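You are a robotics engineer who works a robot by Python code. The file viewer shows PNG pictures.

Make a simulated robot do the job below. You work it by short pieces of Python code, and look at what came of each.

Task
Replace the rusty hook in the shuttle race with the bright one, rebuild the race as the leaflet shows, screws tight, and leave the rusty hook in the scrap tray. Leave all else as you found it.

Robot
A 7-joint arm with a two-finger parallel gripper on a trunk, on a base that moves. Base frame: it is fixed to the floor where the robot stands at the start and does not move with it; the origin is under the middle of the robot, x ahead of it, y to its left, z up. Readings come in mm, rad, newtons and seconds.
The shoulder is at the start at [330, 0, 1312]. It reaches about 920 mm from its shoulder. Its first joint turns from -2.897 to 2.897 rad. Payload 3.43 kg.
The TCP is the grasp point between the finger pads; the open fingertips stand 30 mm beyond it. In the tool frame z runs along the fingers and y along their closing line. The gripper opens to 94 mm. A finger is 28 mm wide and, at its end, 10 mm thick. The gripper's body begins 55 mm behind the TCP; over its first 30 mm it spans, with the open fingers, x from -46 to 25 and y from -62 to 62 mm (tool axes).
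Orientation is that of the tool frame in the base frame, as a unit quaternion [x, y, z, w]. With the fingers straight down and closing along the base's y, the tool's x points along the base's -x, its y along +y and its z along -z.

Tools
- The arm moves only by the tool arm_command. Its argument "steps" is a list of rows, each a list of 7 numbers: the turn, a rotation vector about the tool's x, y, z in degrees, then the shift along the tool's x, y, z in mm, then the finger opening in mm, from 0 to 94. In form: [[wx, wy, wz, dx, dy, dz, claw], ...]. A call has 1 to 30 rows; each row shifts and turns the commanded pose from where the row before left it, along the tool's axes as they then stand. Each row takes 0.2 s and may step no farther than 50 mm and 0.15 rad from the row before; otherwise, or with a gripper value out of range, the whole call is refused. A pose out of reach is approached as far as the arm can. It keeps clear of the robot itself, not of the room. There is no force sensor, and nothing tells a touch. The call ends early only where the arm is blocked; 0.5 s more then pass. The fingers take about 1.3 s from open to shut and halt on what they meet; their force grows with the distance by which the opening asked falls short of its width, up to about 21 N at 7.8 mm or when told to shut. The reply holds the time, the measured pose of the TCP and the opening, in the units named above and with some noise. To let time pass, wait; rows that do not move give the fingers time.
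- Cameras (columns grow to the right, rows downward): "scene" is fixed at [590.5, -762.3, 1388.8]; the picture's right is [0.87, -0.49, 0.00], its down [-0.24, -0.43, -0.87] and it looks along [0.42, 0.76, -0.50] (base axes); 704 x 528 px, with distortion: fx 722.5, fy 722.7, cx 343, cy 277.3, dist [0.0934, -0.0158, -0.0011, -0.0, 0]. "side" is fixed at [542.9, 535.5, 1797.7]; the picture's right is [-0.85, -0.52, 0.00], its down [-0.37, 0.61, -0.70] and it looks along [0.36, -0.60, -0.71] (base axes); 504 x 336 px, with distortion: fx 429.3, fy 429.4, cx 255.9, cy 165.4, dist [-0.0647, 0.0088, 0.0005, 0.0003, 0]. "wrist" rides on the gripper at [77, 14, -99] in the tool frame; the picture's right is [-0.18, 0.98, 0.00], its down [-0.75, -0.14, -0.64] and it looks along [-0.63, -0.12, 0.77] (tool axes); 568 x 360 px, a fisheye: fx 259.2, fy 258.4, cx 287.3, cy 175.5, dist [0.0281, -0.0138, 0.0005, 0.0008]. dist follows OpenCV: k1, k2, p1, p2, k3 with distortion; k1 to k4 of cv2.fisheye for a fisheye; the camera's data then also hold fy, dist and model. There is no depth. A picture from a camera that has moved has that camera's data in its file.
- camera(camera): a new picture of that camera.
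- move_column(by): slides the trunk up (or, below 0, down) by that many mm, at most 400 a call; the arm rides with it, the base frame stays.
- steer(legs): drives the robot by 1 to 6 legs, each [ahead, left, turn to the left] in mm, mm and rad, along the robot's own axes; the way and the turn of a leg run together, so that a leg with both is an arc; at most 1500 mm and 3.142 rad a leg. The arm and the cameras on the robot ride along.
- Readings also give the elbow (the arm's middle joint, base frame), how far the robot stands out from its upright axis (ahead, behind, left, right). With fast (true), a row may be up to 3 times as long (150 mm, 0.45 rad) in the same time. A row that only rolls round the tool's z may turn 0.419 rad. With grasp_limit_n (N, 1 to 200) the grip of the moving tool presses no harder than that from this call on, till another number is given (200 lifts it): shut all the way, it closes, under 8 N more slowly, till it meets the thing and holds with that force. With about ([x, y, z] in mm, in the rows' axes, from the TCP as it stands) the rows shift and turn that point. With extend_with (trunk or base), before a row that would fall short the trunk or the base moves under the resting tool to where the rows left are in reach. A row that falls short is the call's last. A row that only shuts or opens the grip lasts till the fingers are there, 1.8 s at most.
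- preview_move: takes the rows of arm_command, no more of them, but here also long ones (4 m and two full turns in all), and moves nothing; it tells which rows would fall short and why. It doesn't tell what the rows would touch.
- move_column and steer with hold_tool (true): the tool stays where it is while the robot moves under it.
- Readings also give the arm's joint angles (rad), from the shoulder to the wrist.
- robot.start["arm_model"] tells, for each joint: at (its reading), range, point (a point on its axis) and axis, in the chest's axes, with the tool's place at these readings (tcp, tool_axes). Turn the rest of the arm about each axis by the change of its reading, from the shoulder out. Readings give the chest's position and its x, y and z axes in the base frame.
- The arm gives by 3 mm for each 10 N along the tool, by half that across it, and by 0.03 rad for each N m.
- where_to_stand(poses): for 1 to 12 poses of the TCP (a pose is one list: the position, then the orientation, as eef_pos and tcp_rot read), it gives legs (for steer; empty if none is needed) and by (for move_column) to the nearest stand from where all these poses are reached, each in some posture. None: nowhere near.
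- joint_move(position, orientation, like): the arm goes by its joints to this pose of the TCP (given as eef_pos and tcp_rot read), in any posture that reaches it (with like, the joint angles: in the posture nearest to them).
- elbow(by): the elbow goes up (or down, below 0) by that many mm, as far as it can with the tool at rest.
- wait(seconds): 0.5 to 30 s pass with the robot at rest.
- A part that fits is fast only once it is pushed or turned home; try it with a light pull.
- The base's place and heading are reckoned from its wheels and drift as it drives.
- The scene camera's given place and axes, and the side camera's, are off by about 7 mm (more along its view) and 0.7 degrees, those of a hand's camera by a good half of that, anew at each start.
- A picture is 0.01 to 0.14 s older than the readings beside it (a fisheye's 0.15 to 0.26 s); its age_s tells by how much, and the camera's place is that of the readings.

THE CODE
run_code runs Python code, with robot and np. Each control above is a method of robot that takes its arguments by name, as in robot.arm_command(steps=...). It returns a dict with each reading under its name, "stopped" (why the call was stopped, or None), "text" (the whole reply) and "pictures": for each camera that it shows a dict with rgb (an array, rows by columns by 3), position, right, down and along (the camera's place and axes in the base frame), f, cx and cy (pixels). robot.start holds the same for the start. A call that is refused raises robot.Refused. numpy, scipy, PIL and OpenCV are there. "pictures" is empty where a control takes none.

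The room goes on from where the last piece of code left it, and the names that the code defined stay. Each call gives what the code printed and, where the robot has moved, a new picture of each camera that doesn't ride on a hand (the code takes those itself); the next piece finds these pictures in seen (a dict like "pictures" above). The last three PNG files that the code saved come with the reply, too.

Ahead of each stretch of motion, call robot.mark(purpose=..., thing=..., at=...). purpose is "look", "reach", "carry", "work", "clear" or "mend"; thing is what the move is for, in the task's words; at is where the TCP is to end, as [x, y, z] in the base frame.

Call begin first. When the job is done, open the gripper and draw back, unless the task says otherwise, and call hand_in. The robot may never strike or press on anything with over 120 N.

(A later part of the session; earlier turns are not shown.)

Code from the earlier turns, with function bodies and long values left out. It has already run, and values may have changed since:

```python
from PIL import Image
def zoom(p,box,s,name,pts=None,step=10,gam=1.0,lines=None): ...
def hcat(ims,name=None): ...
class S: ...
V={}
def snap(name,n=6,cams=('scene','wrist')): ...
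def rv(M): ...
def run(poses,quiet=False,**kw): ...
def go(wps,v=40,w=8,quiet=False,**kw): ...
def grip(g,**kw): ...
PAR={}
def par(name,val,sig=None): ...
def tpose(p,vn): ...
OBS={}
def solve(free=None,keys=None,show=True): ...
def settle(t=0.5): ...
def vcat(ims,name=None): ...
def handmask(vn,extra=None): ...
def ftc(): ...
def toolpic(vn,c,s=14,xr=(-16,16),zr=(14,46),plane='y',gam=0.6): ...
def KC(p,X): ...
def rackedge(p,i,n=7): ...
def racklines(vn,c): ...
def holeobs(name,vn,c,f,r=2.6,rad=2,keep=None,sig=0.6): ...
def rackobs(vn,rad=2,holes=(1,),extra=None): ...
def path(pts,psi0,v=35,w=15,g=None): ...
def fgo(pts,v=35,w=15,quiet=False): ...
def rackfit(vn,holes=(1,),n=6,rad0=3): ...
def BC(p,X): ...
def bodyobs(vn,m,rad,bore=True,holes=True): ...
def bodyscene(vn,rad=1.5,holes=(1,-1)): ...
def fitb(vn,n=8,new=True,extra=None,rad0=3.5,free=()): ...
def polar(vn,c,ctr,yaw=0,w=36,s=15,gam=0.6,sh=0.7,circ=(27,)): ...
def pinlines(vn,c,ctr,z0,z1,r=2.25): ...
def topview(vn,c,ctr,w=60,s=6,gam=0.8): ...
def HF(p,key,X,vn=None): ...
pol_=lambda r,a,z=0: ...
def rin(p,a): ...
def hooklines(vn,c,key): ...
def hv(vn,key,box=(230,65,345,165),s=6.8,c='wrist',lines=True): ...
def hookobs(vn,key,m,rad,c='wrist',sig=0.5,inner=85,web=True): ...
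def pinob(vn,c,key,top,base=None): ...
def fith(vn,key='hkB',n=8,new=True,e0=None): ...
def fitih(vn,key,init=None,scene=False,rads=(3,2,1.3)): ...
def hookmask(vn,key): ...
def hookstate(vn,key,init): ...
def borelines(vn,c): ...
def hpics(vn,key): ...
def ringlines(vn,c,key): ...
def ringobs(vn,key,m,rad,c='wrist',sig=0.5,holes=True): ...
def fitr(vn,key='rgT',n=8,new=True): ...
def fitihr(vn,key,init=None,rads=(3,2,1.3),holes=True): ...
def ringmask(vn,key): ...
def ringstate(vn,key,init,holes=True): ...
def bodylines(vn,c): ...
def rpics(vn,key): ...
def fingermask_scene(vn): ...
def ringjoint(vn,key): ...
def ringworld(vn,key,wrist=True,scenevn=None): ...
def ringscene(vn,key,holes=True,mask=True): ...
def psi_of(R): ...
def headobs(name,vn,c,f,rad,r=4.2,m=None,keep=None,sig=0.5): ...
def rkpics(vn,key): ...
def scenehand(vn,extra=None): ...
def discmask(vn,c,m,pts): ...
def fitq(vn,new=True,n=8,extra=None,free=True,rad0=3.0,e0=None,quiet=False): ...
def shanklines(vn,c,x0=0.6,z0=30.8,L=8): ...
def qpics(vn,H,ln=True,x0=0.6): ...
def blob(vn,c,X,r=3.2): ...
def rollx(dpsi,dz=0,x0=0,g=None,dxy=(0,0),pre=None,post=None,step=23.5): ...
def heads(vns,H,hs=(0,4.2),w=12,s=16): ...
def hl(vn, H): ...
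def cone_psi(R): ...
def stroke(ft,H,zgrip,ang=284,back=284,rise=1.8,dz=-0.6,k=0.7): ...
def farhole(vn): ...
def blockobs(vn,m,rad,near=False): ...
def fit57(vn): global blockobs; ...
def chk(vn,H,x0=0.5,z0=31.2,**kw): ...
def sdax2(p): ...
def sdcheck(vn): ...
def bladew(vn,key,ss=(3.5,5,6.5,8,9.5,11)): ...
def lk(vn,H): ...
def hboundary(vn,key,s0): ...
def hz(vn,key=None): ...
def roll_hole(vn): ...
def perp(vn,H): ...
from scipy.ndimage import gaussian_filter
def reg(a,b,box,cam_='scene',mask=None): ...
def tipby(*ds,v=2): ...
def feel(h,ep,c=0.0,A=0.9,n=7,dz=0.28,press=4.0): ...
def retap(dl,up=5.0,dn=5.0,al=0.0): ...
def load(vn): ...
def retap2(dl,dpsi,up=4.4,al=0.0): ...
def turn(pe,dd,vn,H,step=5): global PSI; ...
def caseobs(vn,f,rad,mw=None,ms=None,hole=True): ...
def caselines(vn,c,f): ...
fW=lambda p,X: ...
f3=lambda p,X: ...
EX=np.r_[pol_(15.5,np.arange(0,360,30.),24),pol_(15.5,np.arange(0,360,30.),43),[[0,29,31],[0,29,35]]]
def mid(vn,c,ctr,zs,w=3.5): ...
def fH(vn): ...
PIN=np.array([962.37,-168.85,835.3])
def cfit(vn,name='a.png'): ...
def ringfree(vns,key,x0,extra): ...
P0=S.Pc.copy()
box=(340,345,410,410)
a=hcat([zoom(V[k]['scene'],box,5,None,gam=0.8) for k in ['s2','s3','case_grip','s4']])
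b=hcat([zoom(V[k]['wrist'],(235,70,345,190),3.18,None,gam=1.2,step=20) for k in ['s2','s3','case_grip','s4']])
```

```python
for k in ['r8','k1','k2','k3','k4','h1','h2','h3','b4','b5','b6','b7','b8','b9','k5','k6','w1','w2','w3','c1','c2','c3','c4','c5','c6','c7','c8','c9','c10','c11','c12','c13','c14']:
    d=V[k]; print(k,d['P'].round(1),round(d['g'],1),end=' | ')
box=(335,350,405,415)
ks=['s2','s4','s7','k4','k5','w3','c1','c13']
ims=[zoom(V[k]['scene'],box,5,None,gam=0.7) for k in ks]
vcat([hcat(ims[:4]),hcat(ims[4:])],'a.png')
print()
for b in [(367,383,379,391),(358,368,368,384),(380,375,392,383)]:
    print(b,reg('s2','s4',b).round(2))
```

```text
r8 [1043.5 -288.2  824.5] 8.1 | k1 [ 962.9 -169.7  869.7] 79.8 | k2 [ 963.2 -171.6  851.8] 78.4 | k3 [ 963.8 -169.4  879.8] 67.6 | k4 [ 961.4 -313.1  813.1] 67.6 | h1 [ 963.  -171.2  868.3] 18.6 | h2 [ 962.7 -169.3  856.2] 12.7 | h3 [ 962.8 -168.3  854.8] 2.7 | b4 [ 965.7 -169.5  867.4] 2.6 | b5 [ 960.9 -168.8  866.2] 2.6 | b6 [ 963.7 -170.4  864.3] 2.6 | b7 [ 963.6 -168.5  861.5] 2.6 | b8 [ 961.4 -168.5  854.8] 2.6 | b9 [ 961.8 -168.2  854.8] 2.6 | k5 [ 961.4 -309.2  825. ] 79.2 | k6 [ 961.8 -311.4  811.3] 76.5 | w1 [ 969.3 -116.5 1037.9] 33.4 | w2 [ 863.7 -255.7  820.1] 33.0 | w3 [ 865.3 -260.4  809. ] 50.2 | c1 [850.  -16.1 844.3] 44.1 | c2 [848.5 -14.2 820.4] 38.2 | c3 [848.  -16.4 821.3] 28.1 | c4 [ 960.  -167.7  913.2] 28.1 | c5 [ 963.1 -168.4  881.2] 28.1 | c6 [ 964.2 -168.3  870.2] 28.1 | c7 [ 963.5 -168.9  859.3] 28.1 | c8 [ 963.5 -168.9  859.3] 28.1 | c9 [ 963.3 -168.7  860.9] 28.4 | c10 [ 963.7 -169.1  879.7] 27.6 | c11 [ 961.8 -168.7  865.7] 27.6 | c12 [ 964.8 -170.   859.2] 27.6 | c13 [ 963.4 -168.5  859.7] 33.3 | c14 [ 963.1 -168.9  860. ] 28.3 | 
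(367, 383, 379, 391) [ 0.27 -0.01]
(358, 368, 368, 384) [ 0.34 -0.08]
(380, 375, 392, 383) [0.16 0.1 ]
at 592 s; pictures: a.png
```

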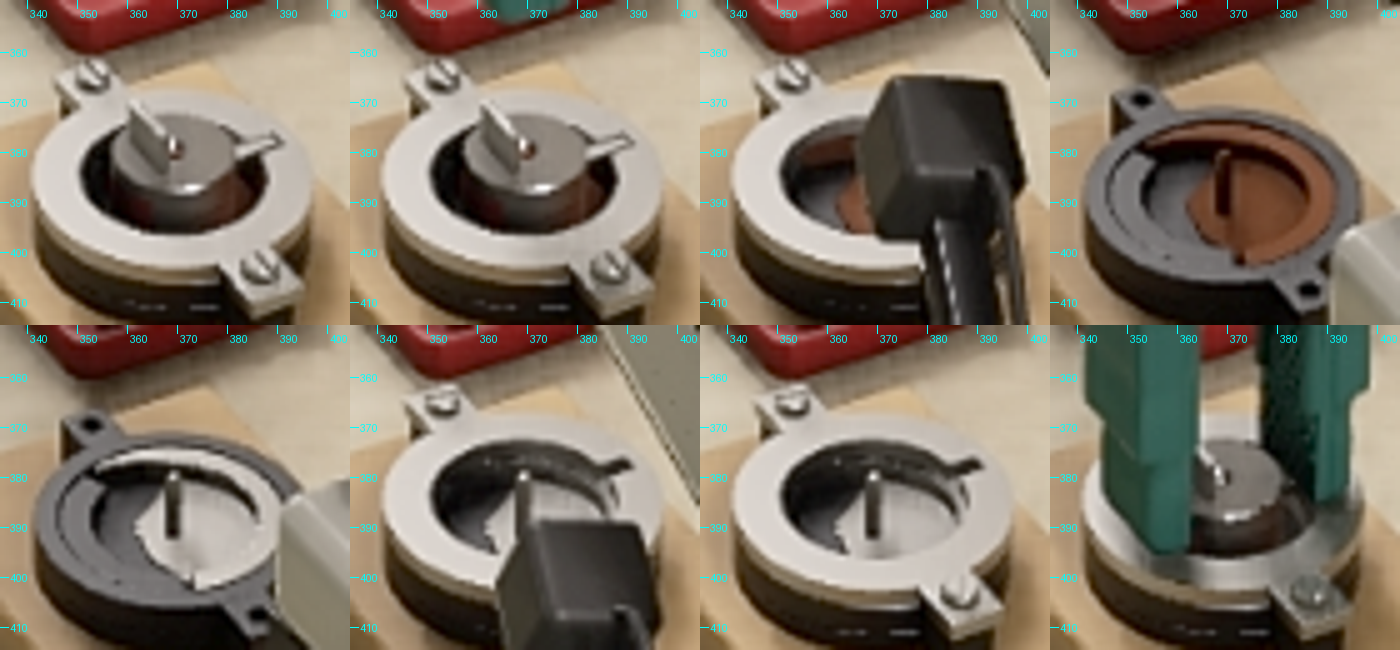

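```python
robot.mark(purpose="work",thing="bobbin case",at=[964.0,-170.5,881.0])
grip(0,grasp_limit_n=200)
go([(np.array([964.0,-170.5,881.0]),None,0)],v=6)
settle()
b,t=cfit('c18')
```

```text
t 593.0 stopped None P [ 964.5 -168.1  863.9] dP [ 0.15  2.65 -1.9 ] dR [0.08 0.24 0.18] g 27.8 q [-0.79  1.2   2.05  1.5  -1.19 -1.1   0.7 ] elb [808.1, 72.2, 1232.4] chest [544.5, -144.2, 1382.2]
t 594.1 stopped None P [ 964.6 -167.5  879.5] dP [ 0.6  3.  -1.5] dR [0.16 0.16 0.18] g 27.8 q [-0.8   1.23  2.04  1.54 -1.2  -1.12  0.69] elb [811.5, 75.7, 1241.8] chest [544.5, -144.2, 1382.2]
t 594.6 stopped None P [ 964.8 -167.3  879.6] dP [ 0.8  3.2 -1.4] dR [0.08 0.24 0.18] g 27.8 q [-0.8   1.23  2.04  1.53 -1.2  -1.12  0.69] elb [811.5, 75.7, 1241.8] chest [544.5, -144.2, 1382.2]
c18 ft rel thread 2 [ -0.4  -38.54  21.35] +- [0.17 0.17 0.2 ] | true-cmd [-0.82  3.14 -1.38] [ 0.11 -0.14  0.04] true-read [-1.7  -0.12  0.02]
   ring holes rel threads [0.47 0.44] [0.55 0.44]
ihC [-0.8  -0.01 24.57] [ 0.25  0.26 -0.  ] | bottom rel pin top [0.78 0.81 1.76] top [ 0.75  0.65 19.66] horn rel notch [ 0.3   0.59 19.81]
at 595 s; pictures: scene, side, a.png
```

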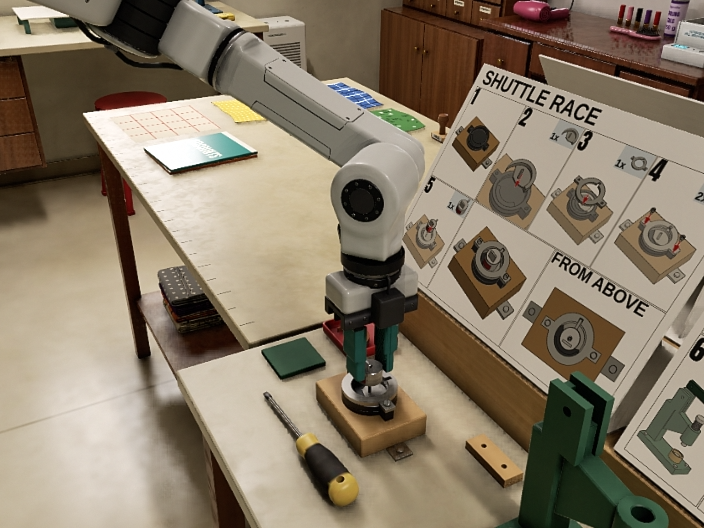

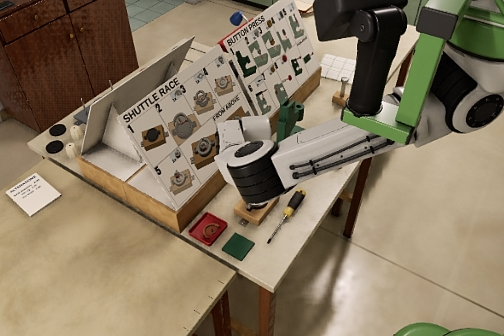

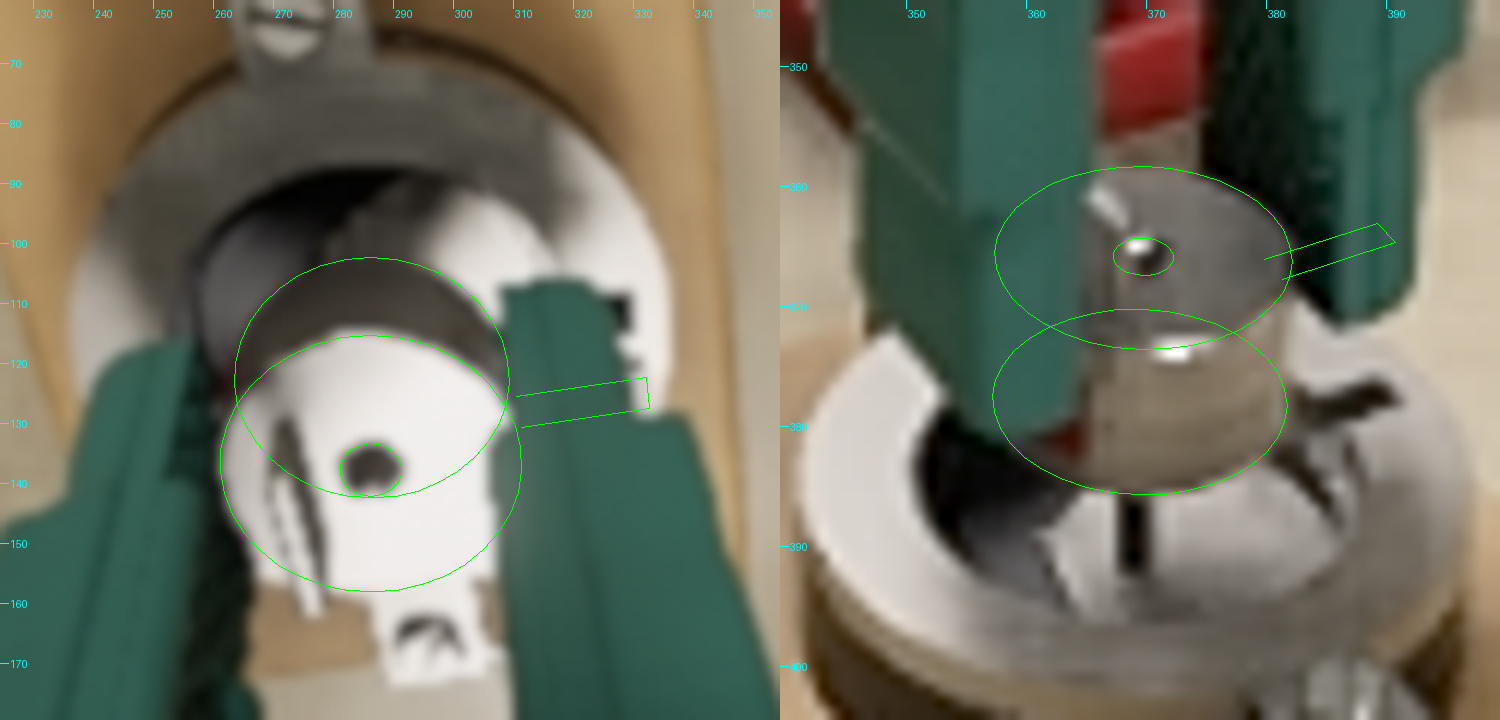

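```python
for k in ['c4','c5','c6','c7','c8','c9','c10','c11','c12','c13','c14','c15','c18']:
    if 'e_'+k in PAR:
        P,R=tpose(PAR,k); d=V[k]; ft=P+R@[0,0,24.5]; fc=d['Pc']+d['Rc']@[0,0,24.5]
        print(k,'cmd',d['Pc'].round(1),'true-cmd',(ft-fc).round(2),'true-read',(P-d['P']).round(2),'ft rel PIN',(ft-PIN).round(2),'rot',np.degrees(rv(R@d['Rc'].T)).round(2))
print(reg('c1','c18',(365,386,373,395)))
a=hcat([zoom(V[k]['scene'],(350,370,395,402),14,None,gam=0.7,step=5) for k in ['c1','c18']],'a.png')
print(S.Rc.round(3))
```

```text
c4 cmd [ 961.4 -168.5  915. ] true-cmd [-2.7   0.94 -1.35] true-read [-1.35  0.12  0.45] ft rel PIN [-3.65  1.29 53.85] rot [ 0.03 -0.15 -0.03]
c5 cmd [ 965.1 -170.1  882.3] true-cmd [-2.1   1.3  -0.95] true-read [-0.15 -0.33  0.15] ft rel PIN [ 0.58  0.1  21.55] rot [-0.05  0.01  0.09]
c6 cmd [ 964.4 -170.2  870.3] true-cmd [-1.78  1.92 -0.35] true-read [-1.62  0.11 -0.25] ft rel PIN [ 0.25  0.61 10.15] rot [-0.11 -0.1   0.1 ]
c7 cmd [ 964.3 -170.6  858. ] true-cmd [-1.35  2.38  2.32] true-read [-0.63  0.72  1.02] ft rel PIN [0.58 0.63 0.52] rot [-0.1  -0.18  0.13]
c8 cmd [ 964.2 -170.8  853.8] true-cmd [-1.26  2.53  6.45] true-read [-0.64  0.66  0.94] ft rel PIN [0.57 0.57 0.44] rot [-0.08 -0.19  0.14]
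c9 cmd [ 963.9 -170.2  863.3] true-cmd [-1.16  2.3  -0.24] true-read [-0.61  0.89  2.16] ft rel PIN [0.37 0.94 3.26] rot [-0.23 -0.11  0.12]
c10 cmd [ 963.9 -170.5  880.8] true-cmd [-0.91  1.56 -0.62] true-read [-0.67  0.22  0.48] ft rel PIN [ 0.62 -0.09 20.38] rot [-0.14  0.08  0.07]
c11 cmd [ 963.5 -170.6  866.8] true-cmd [-1.84  2.57 -0.06] true-read [-0.25  0.82  1.04] ft rel PIN [-0.75  0.82  6.94] rot [-0.34 -0.17 -0.07]
c12 cmd [ 964.4 -171.1  852.3] true-cmd [-1.38  1.89  7.86] true-read [-1.88  0.97  0.96] ft rel PIN [ 0.61 -0.32  0.36] rot [-0.33 -0.14  0.14]
c13 cmd [ 964.4 -170.8  860.3] true-cmd [-1.11  2.6   0.  ] true-read [-0.23  0.48  0.6 ] ft rel PIN [0.88 0.69 0.5 ] rot [-0.32 -0.17  0.04]
c14 cmd [ 964.4 -170.8  860.3] true-cmd [-1.37  2.43  0.34] true-read [-0.22  0.48  0.64] ft rel PIN [0.61 0.52 0.84] rot [ 0.23 -0.24  0.08]
c15 cmd [ 964.4 -170.8  863.3] true-cmd [-1.22  1.99 -1.1 ] true-read [-1.02 -0.3   0.7 ] ft rel PIN [0.77 0.08 2.4 ] rot [ 0.3  -0.13  0.04]
c18 cmd [ 964.  -170.5  881. ] true-cmd [-0.85  3.1  -1.46] true-read [-1.71 -0.15 -0.06] ft rel PIN [ 0.78  1.45 19.74] rot [ 0.1  -0.14  0.04]
[ 0.02 -0.51]
[[ 0.03  1.    0.  ]
 [ 1.   -0.03  0.  ]
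 [ 0.    0.   -1.  ]]
at 595 s; pictures: a.png
```

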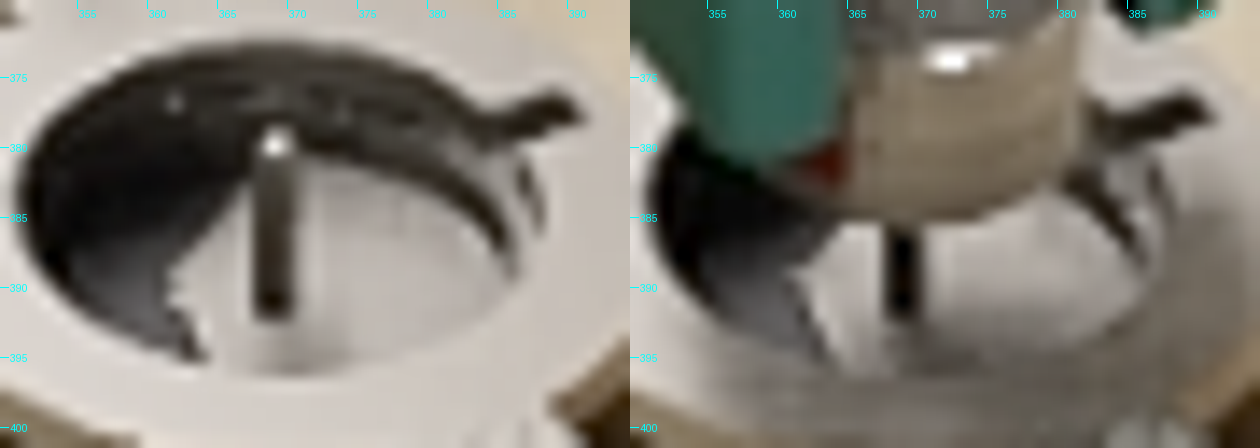

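```python
robot.mark(purpose="work",thing="bobbin case",at=[963.7,-170.75,850.0])
ok=go([(np.array([963.9,-170.8,869.0]),None,0)],v=4)
if ok and S.P[2]-S.Pc[2]<2.0:
    ok=go([(np.array([963.7,-170.75,858.0]),None,0)],v=4)
    if ok and S.P[2]<860.6:
        go([(np.array([963.7,-170.75,850.0]),None,0)],v=3)
settle()
b,t=cfit('c19')
for bx in [(367,383,379,391)]:
    print('vs s2',reg('s2','c19',bx).round(2),'vs c12',reg('c12','c19',bx).round(2),'vs c8',reg('c8','c19',bx).round(2))
box=(345,360,400,405)
hcat([zoom(V[k]['scene'],box,9,None,gam=0.7,step=5) for k in ['s2','c12','c19']],'b.png')
```

```text
t 595.8 stopped None P [ 962.9 -168.4  867.1] dP [-1.   2.4 -1.9] dR [0.08 0.24 0.34] g 27.8 q [-0.8   1.2   2.05  1.51 -1.19 -1.11  0.7 ] elb [809.1, 74.5, 1235.0] chest [544.5, -144.2, 1382.2]
t 596.9 stopped None P [ 962.8 -168.2  859.6] dP [-0.9   2.55  1.6 ] dR [0.16 0.16 0.34] g 27.8 q [-0.79  1.19  2.05  1.49 -1.18 -1.1   0.7 ] elb [805.3, 70.8, 1230.5] chest [544.3, -144.1, 1382.4]
t 598.1 stopped None P [ 963.4 -167.1  860. ] dP [-0.3   3.65 10.  ] dR [0.24 0.08 0.34] g 28.2 q [-0.79  1.19  2.05  1.49 -1.18 -1.1   0.7 ] elb [807.7, 71.1, 1226.1] chest [544.2, -143.9, 1382.4]
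t 598.6 stopped None P [ 963.4 -167.1  860. ] dP [-0.3   3.65 10.  ] dR [0.24 0.08 0.34] g 28.2 q [-0.79  1.19  2.05  1.49 -1.18 -1.1   0.7 ] elb [807.5, 71.2, 1223.5] chest [544.1, -144.0, 1382.3]
c19 ft rel thread 1 [ 0.83 40.38 -2.82] +- [0.21 0.21 0.43] | true-cmd [-1.81  1.46  5.45] [ 0.33 -3.04  0.1 ] true-read [-3.11 -2.36 -4.6 ]
   ring holes rel threads [0.47 0.44] [0.56 0.44]
ihC [-0.94 -0.03 24.48] [ 0.3   0.15 -0.  ] | bottom rel pin top [  0.09  -1.26 -22.36] top [-0.84 -1.47 -4.49] horn rel notch [-0.98 -1.48 -2.96]
vs s2 [-0.51  0.12] vs c12 [-1.25 -0.11] vs c8 [-0.51  0.09]
at 599 s; pictures: scene, side, a.png, b.png
```

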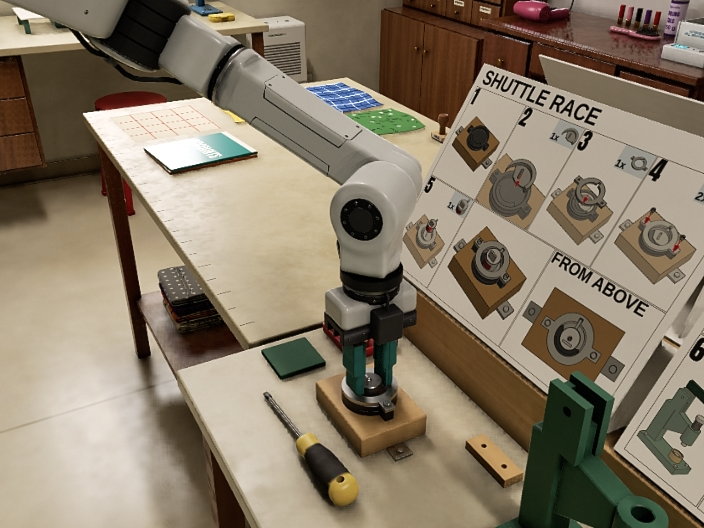

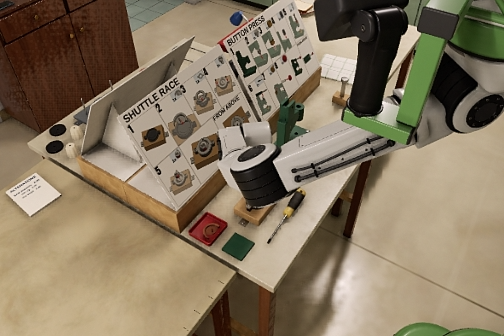

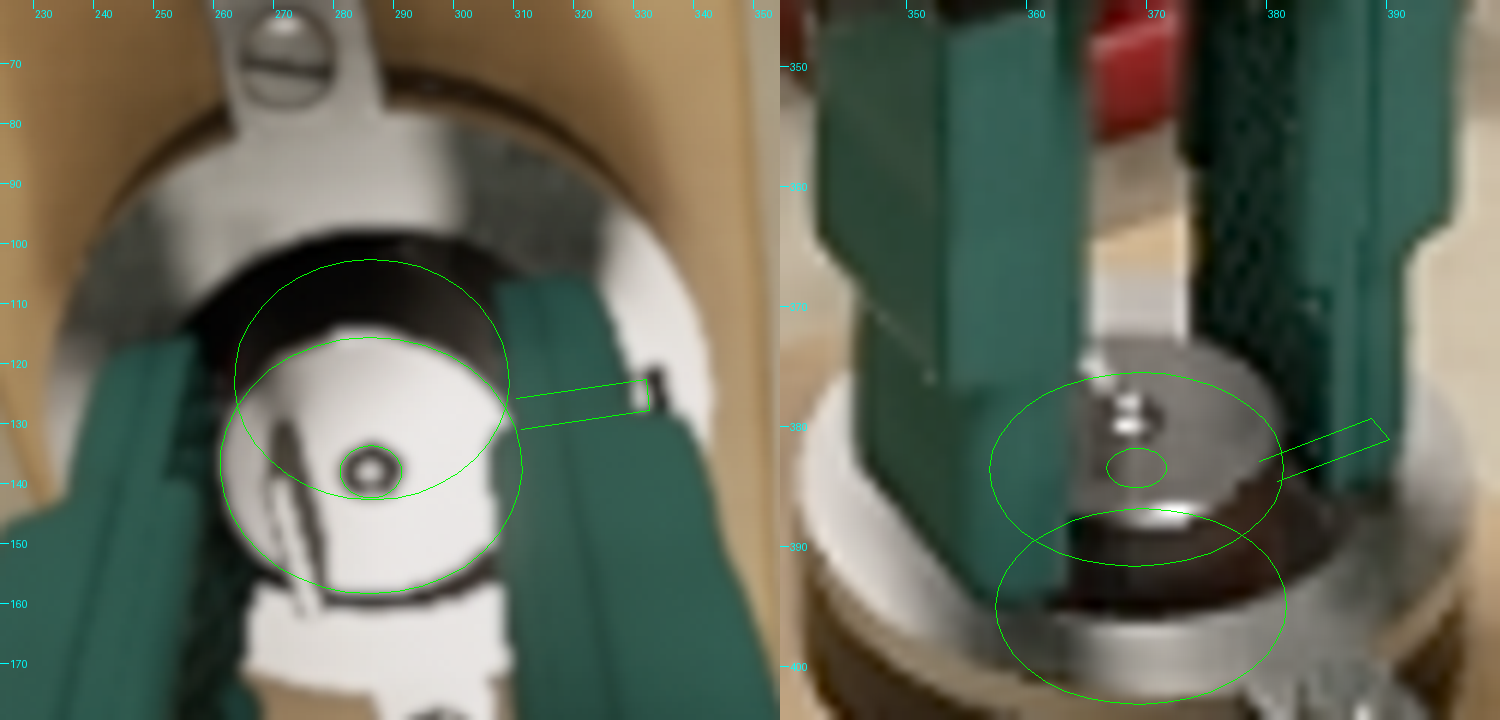

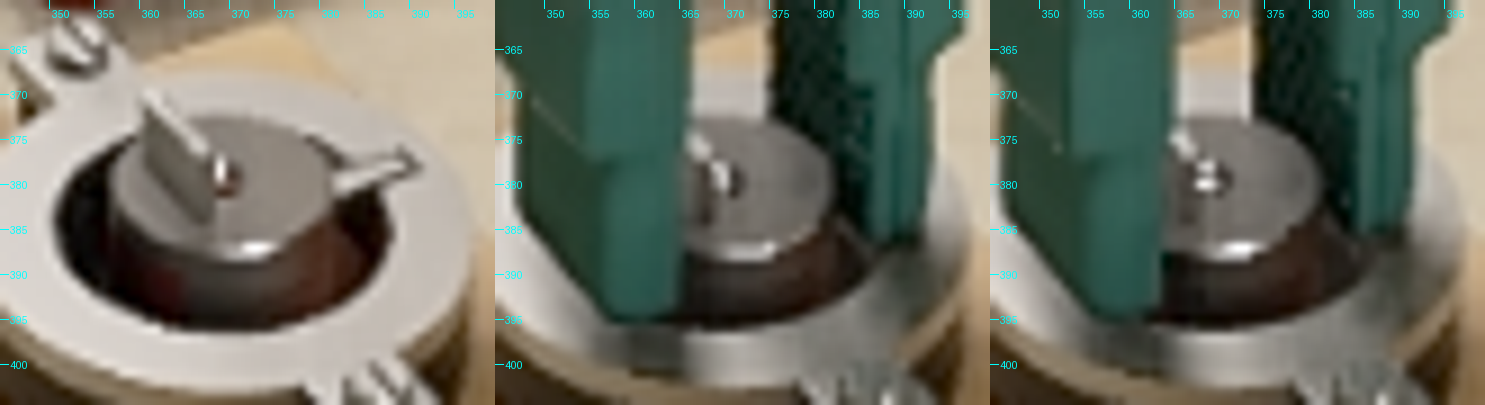

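```python
def cfit2(vn,new=False,name='a.png'):
    fitq(vn,new=new,extra=EX,free=False,e0=np.array([-0.7,0.3,0.7]))
    par('ihC',np.array([-0.8,0,24.55,0.004,0.004,0]),[.15,.1,.15,.005,.005,.001])
    for rad in (2,1.4):
        caseobs(vn,fH(vn),rad,handmask(vn),fingermask_scene(vn)); solve(['e_'+vn,'ihC'],[k for k in OBS if k[1]==vn],show=False)
    b,t,h=fH(vn)(PAR,[[0,0,-17.9],[0,0,0],[27,0,-6.9]]); nt=HF(PAR,'rgW',[[27,0,0]])[0]
    print('ihC',PAR['ihC'][:3],np.degrees(PAR['ihC'][3:]),'| bottom rel pin top',b-PIN,'top',t-PIN,'horn rel notch',h-nt)
    hcat([zoom(V[vn]['wrist'],(225,60,355,180),6,None,gam=0.9,lines=caselines(vn,'wrist',fH(vn))),zoom(V[vn]['scene'],(340,345,400,405),12,None,gam=0.7,lines=caselines(vn,'scene',fH(vn)))],name); return b,t
cfit2('c19')
```

```text
c19 ft rel thread 2 [ -1.33 -38.89   2.09] +- [0.15 0.18 0.18] | true-cmd [-1.46  3.04 10.36] [ 0.22 -0.46  0.13] true-read [-1.4  -0.73  0.36]
   ring holes rel threads [0.47 0.44] [0.56 0.44]
ihC [-0.94 -0.03 24.48] [ 0.29  0.09 -0.  ] | bottom rel pin top [ -0.12   0.3  -17.38] top [-0.23  0.15  0.52] horn rel notch [-0.65  0.14  0.79]
at 599 s; pictures: a.png
```

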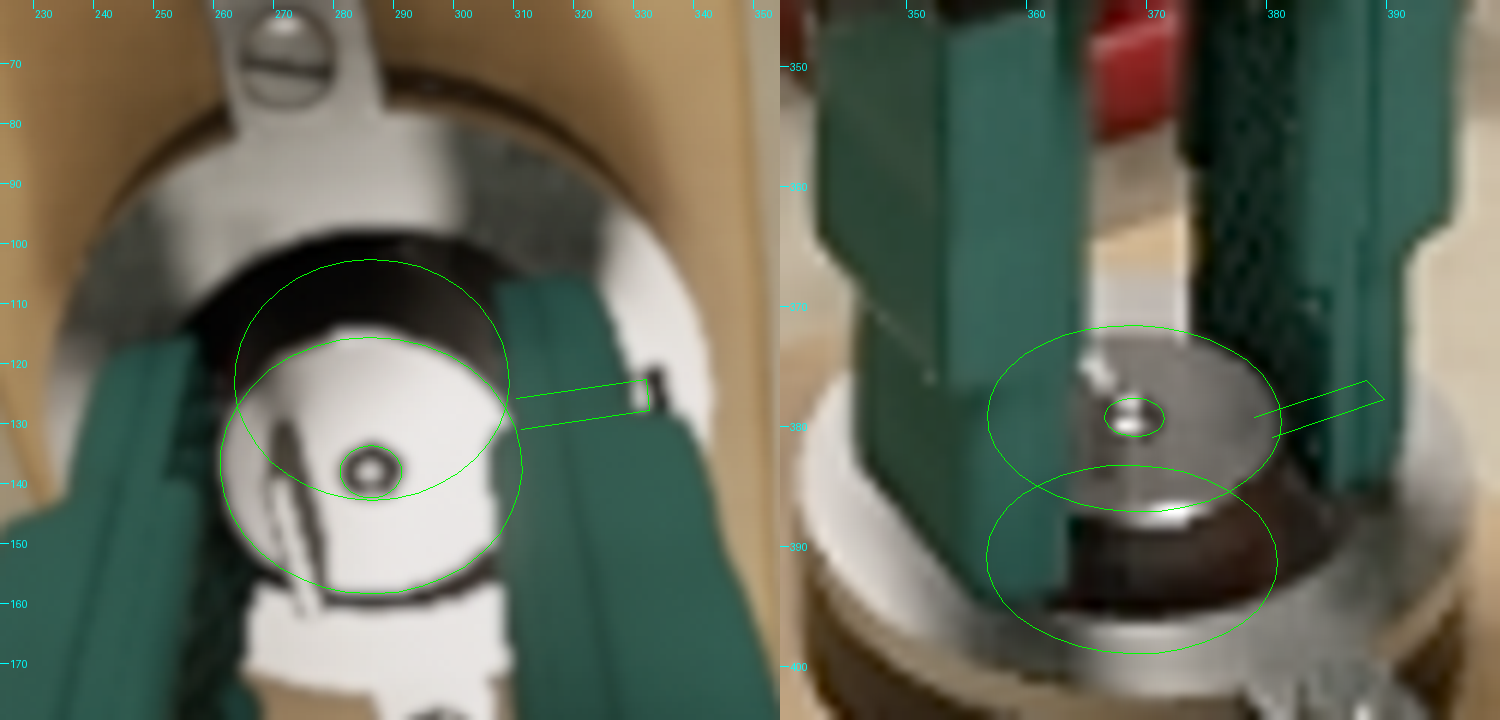

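```python
robot.mark(purpose="clear",thing="bobbin case",at=[955.0,-170.0,1000.0])
go([(np.array([963.85,-170.8,859.4]),None,0)],v=3)
grip(42)
go([(np.array([963.85,-170.8,885.0]),None,46,7),(np.array([955.0,-170.0,1000.0]),None,70,30)])
settle()
snap('z1',14)
for bx in [(367,383,379,391),(358,368,368,384),(366,371,382,378),(380,375,392,383)]:
    print(bx,'vs s2',reg('s2','z1',bx).round(2),'vs s4',reg('s4','z1',bx).round(2))
box=(335,352,405,415)
hcat([zoom(V[k]['scene'],box,10,None,gam=0.75,step=5) for k in ['s2','z1']],'a.png')
zoom(V['z1']['wrist'],(200,0,400,140),6,'b.png',gam=1.1)
```

```text
t 599.9 stopped None P [ 963.4 -167.6  860. ] dP [-0.45  3.2   0.6 ] dR [0.24 0.08 0.18] g 28.2 q [-0.8   1.19  2.05  1.49 -1.18 -1.1   0.7 ] elb [807.5, 71.2, 1223.5] chest [544.8, -144.5, 1382.6]
t 600.9 stopped None P [ 962.7 -169.7  859.2] dP [-1.15  1.1  -0.2 ] dR [-0.08  0.24  0.18] g 41.7 q [-0.79  1.19  2.06  1.49 -1.19 -1.09  0.71] elb [809.9, 71.3, 1229.9] chest [545.9, -143.4, 1382.2]
t 603.8 stopped None P [ 954.4 -170.1  999.4] dP [-0.6 -0.1 -0.6] dR [0.17 0.32 0.34] g 69.9 q [-0.86  1.42  1.93  1.79 -1.33 -1.27  0.59] elb [813.9, 105.3, 1311.1] chest [545.9, -143.4, 1381.7]
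t 604.3 stopped None P [ 954.4 -170.2  999.4] dP [-0.6 -0.2 -0.6] dR [0.17 0.32 0.34] g 69.9 q [-0.86  1.42  1.93  1.79 -1.33 -1.27  0.59] elb [813.9, 105.3, 1311.1] chest [545.9, -143.4, 1381.7]
(367, 383, 379, 391) vs s2 [ 0.35 -0.02] vs s4 [ 0.02 -0.01]
(358, 368, 368, 384) vs s2 [ 0.54 -0.29] vs s4 [ 0.19 -0.3 ]
(366, 371, 382, 378) vs s2 [ 0.7  -0.13] vs s4 [ 0.51 -0.11]
(380, 375, 392, 383) vs s2 [ 0.44 -0.17] vs s4 [ 0.2  -0.31]
at 604 s; pictures: scene, side, a.png, b.png
```

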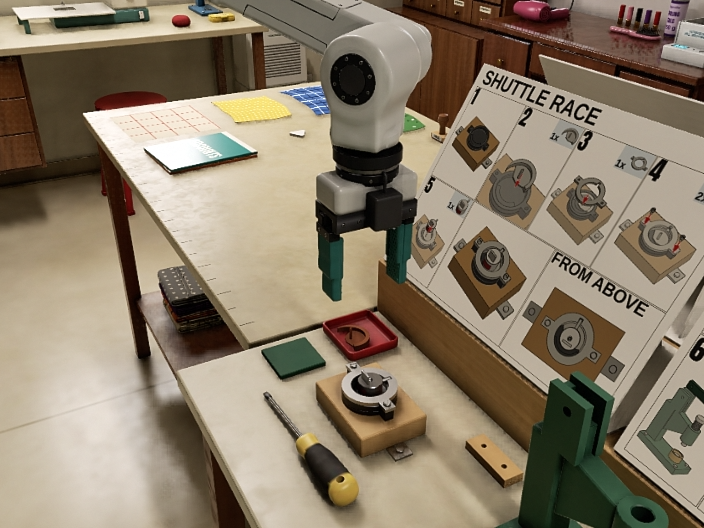

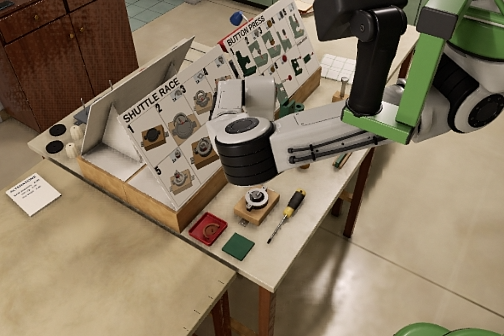

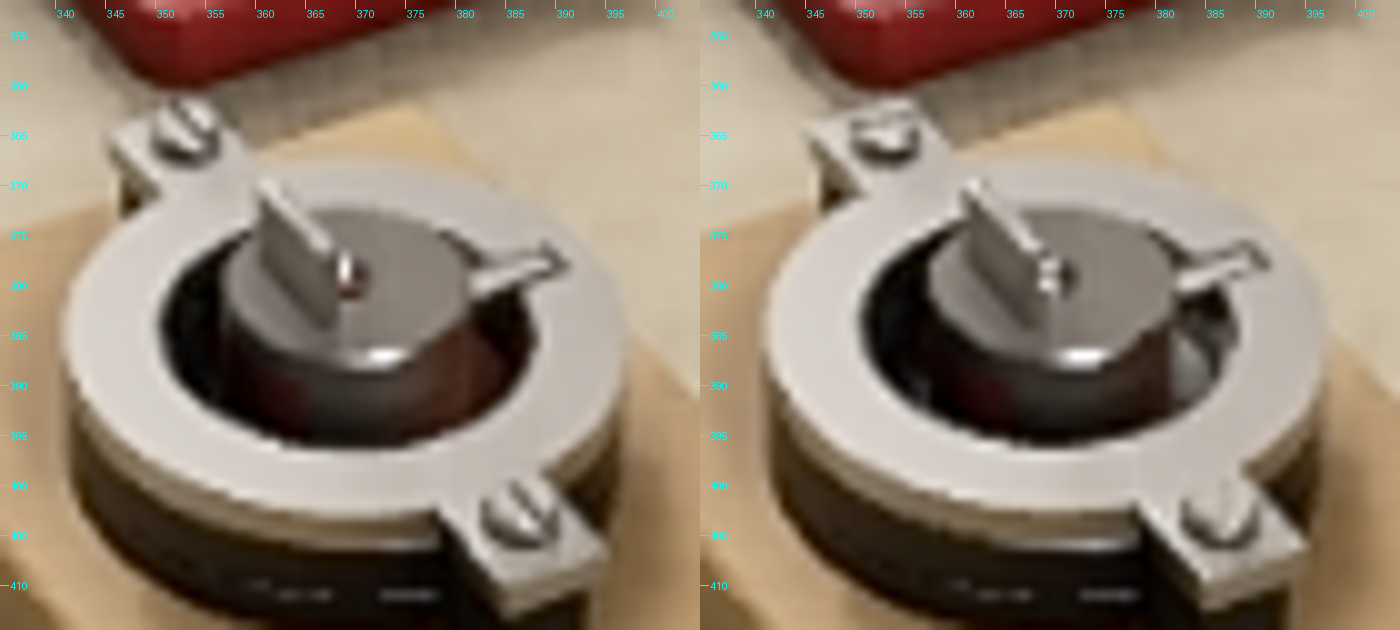

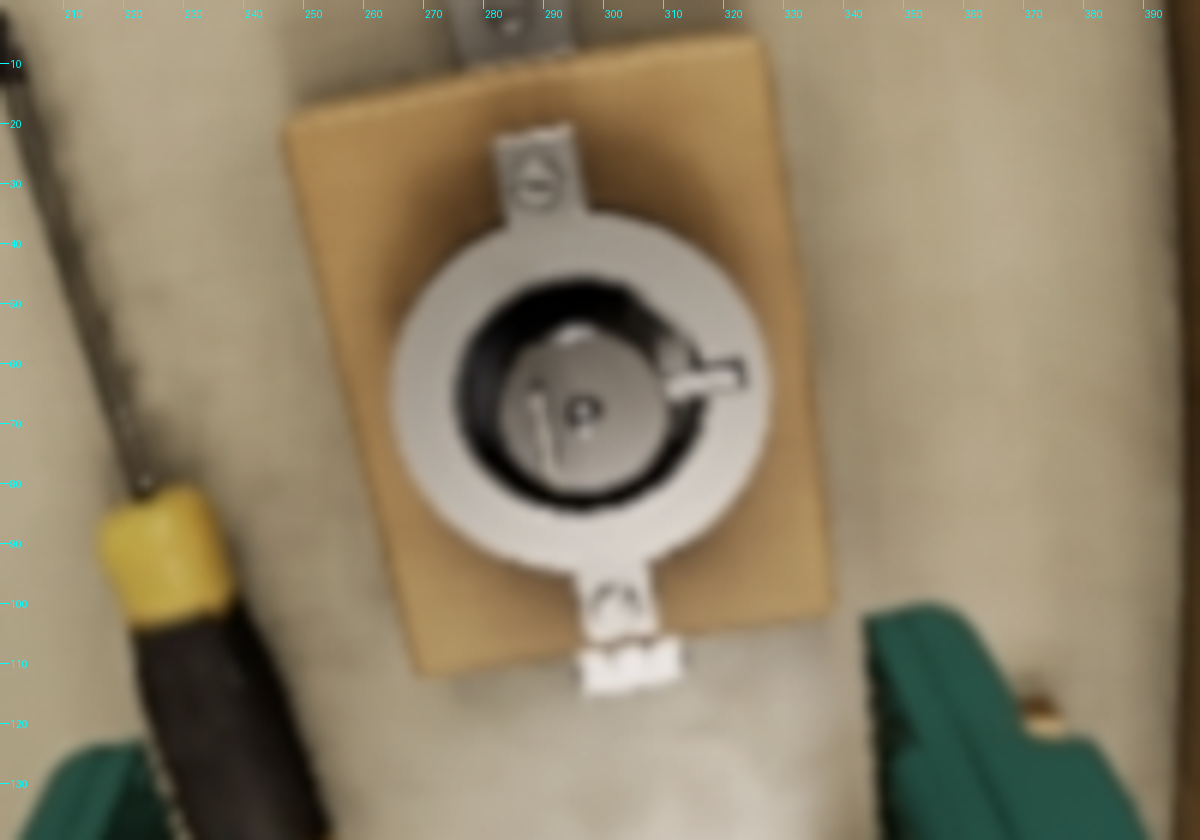

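```python
snap('z2',10,cams=('scene','side'))
def dimg(c):
    A=V['s0'][c]['rgb'].astype(float); B=V['z2'][c]['rgb'].astype(float)
    d=np.abs(gaussian_filter(A,(0.8,0.8,0))-gaussian_filter(B,(0.8,0.8,0))).max(2)
    return Image.fromarray(np.clip(d*4,0,255).astype(np.uint8)).convert('RGB')
hcat([dimg('scene'),dimg('side')],'a.png')
box=(230,295,530,520)
hcat([zoom(V[k]['scene'],box,2.5,None,step=0) for k in ['s0','z2']],'b.png')
hcat([zoom(V['z2']['scene'],(315,303,405,368),8,None,step=0,gam=0.8),zoom(V['z2']['side'],(180,180,315,265),6,None,step=0,gam=0.8)],'c.png')
```

```text
at 604 s; pictures: a.png, b.png, c.png
```

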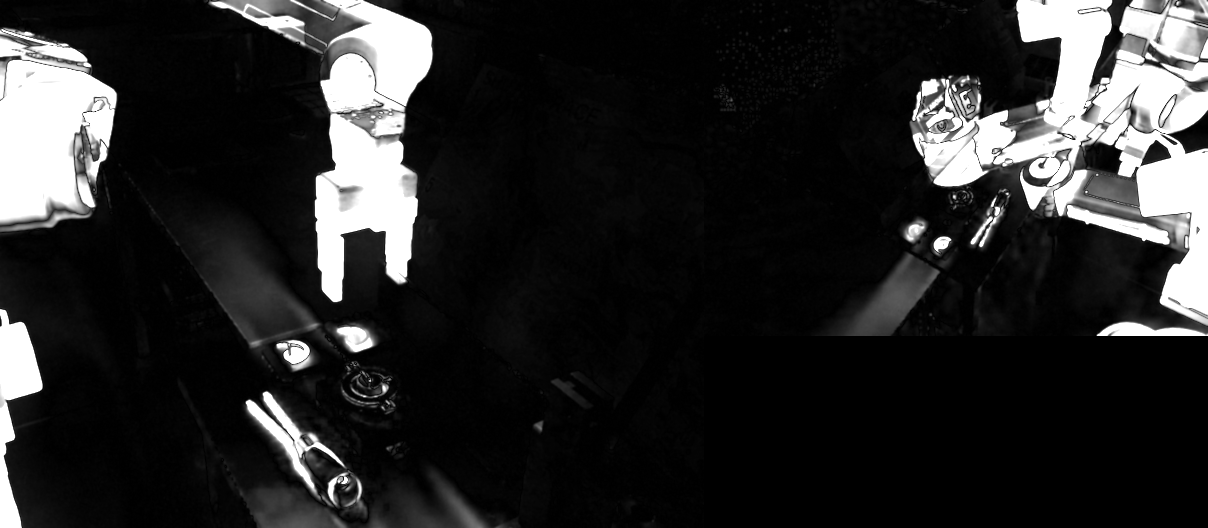

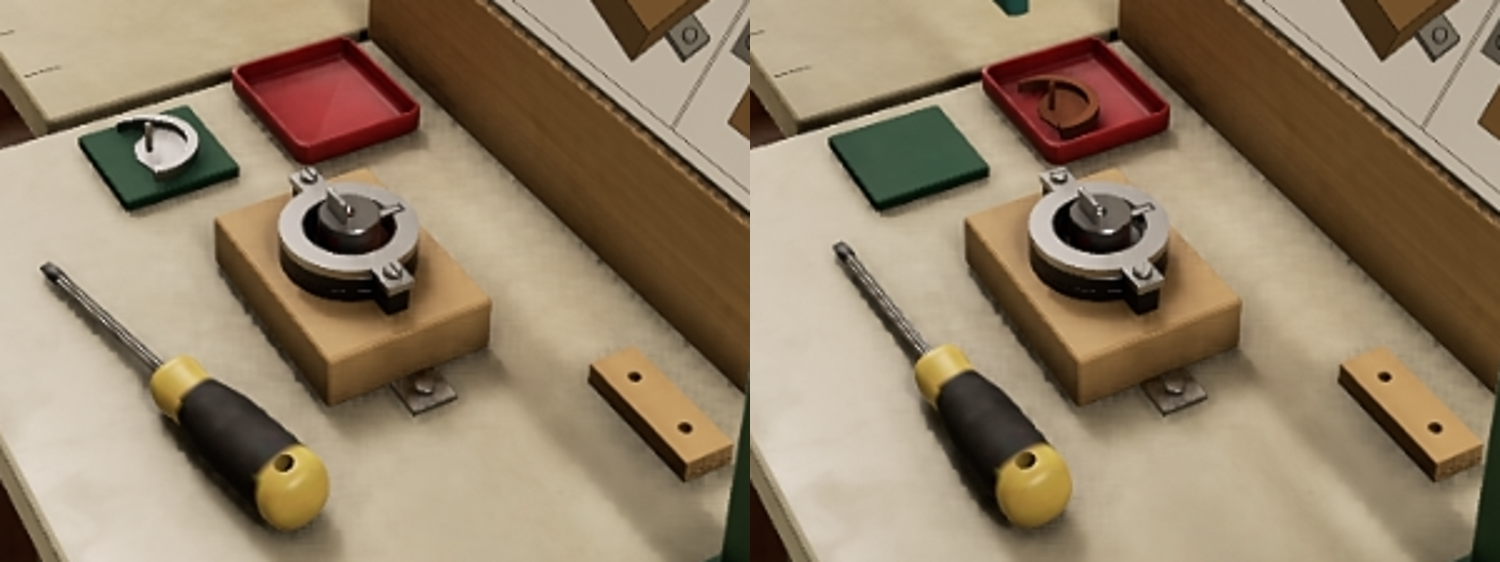

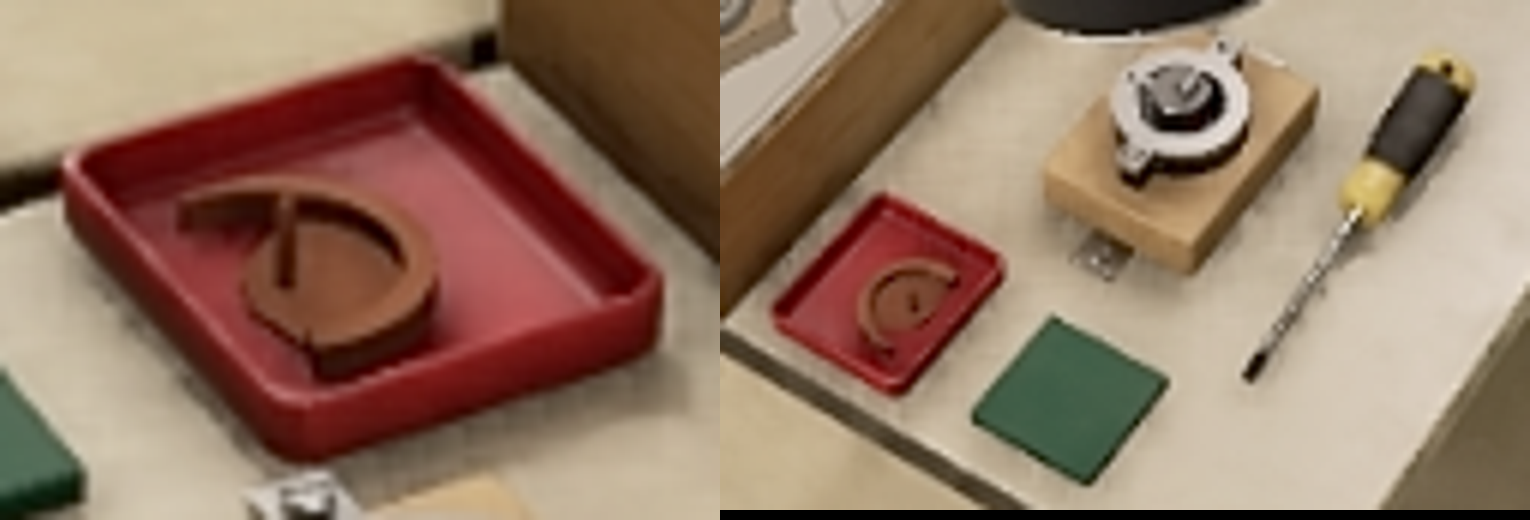

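Request:
hand_in()

```text
Handed in.
```

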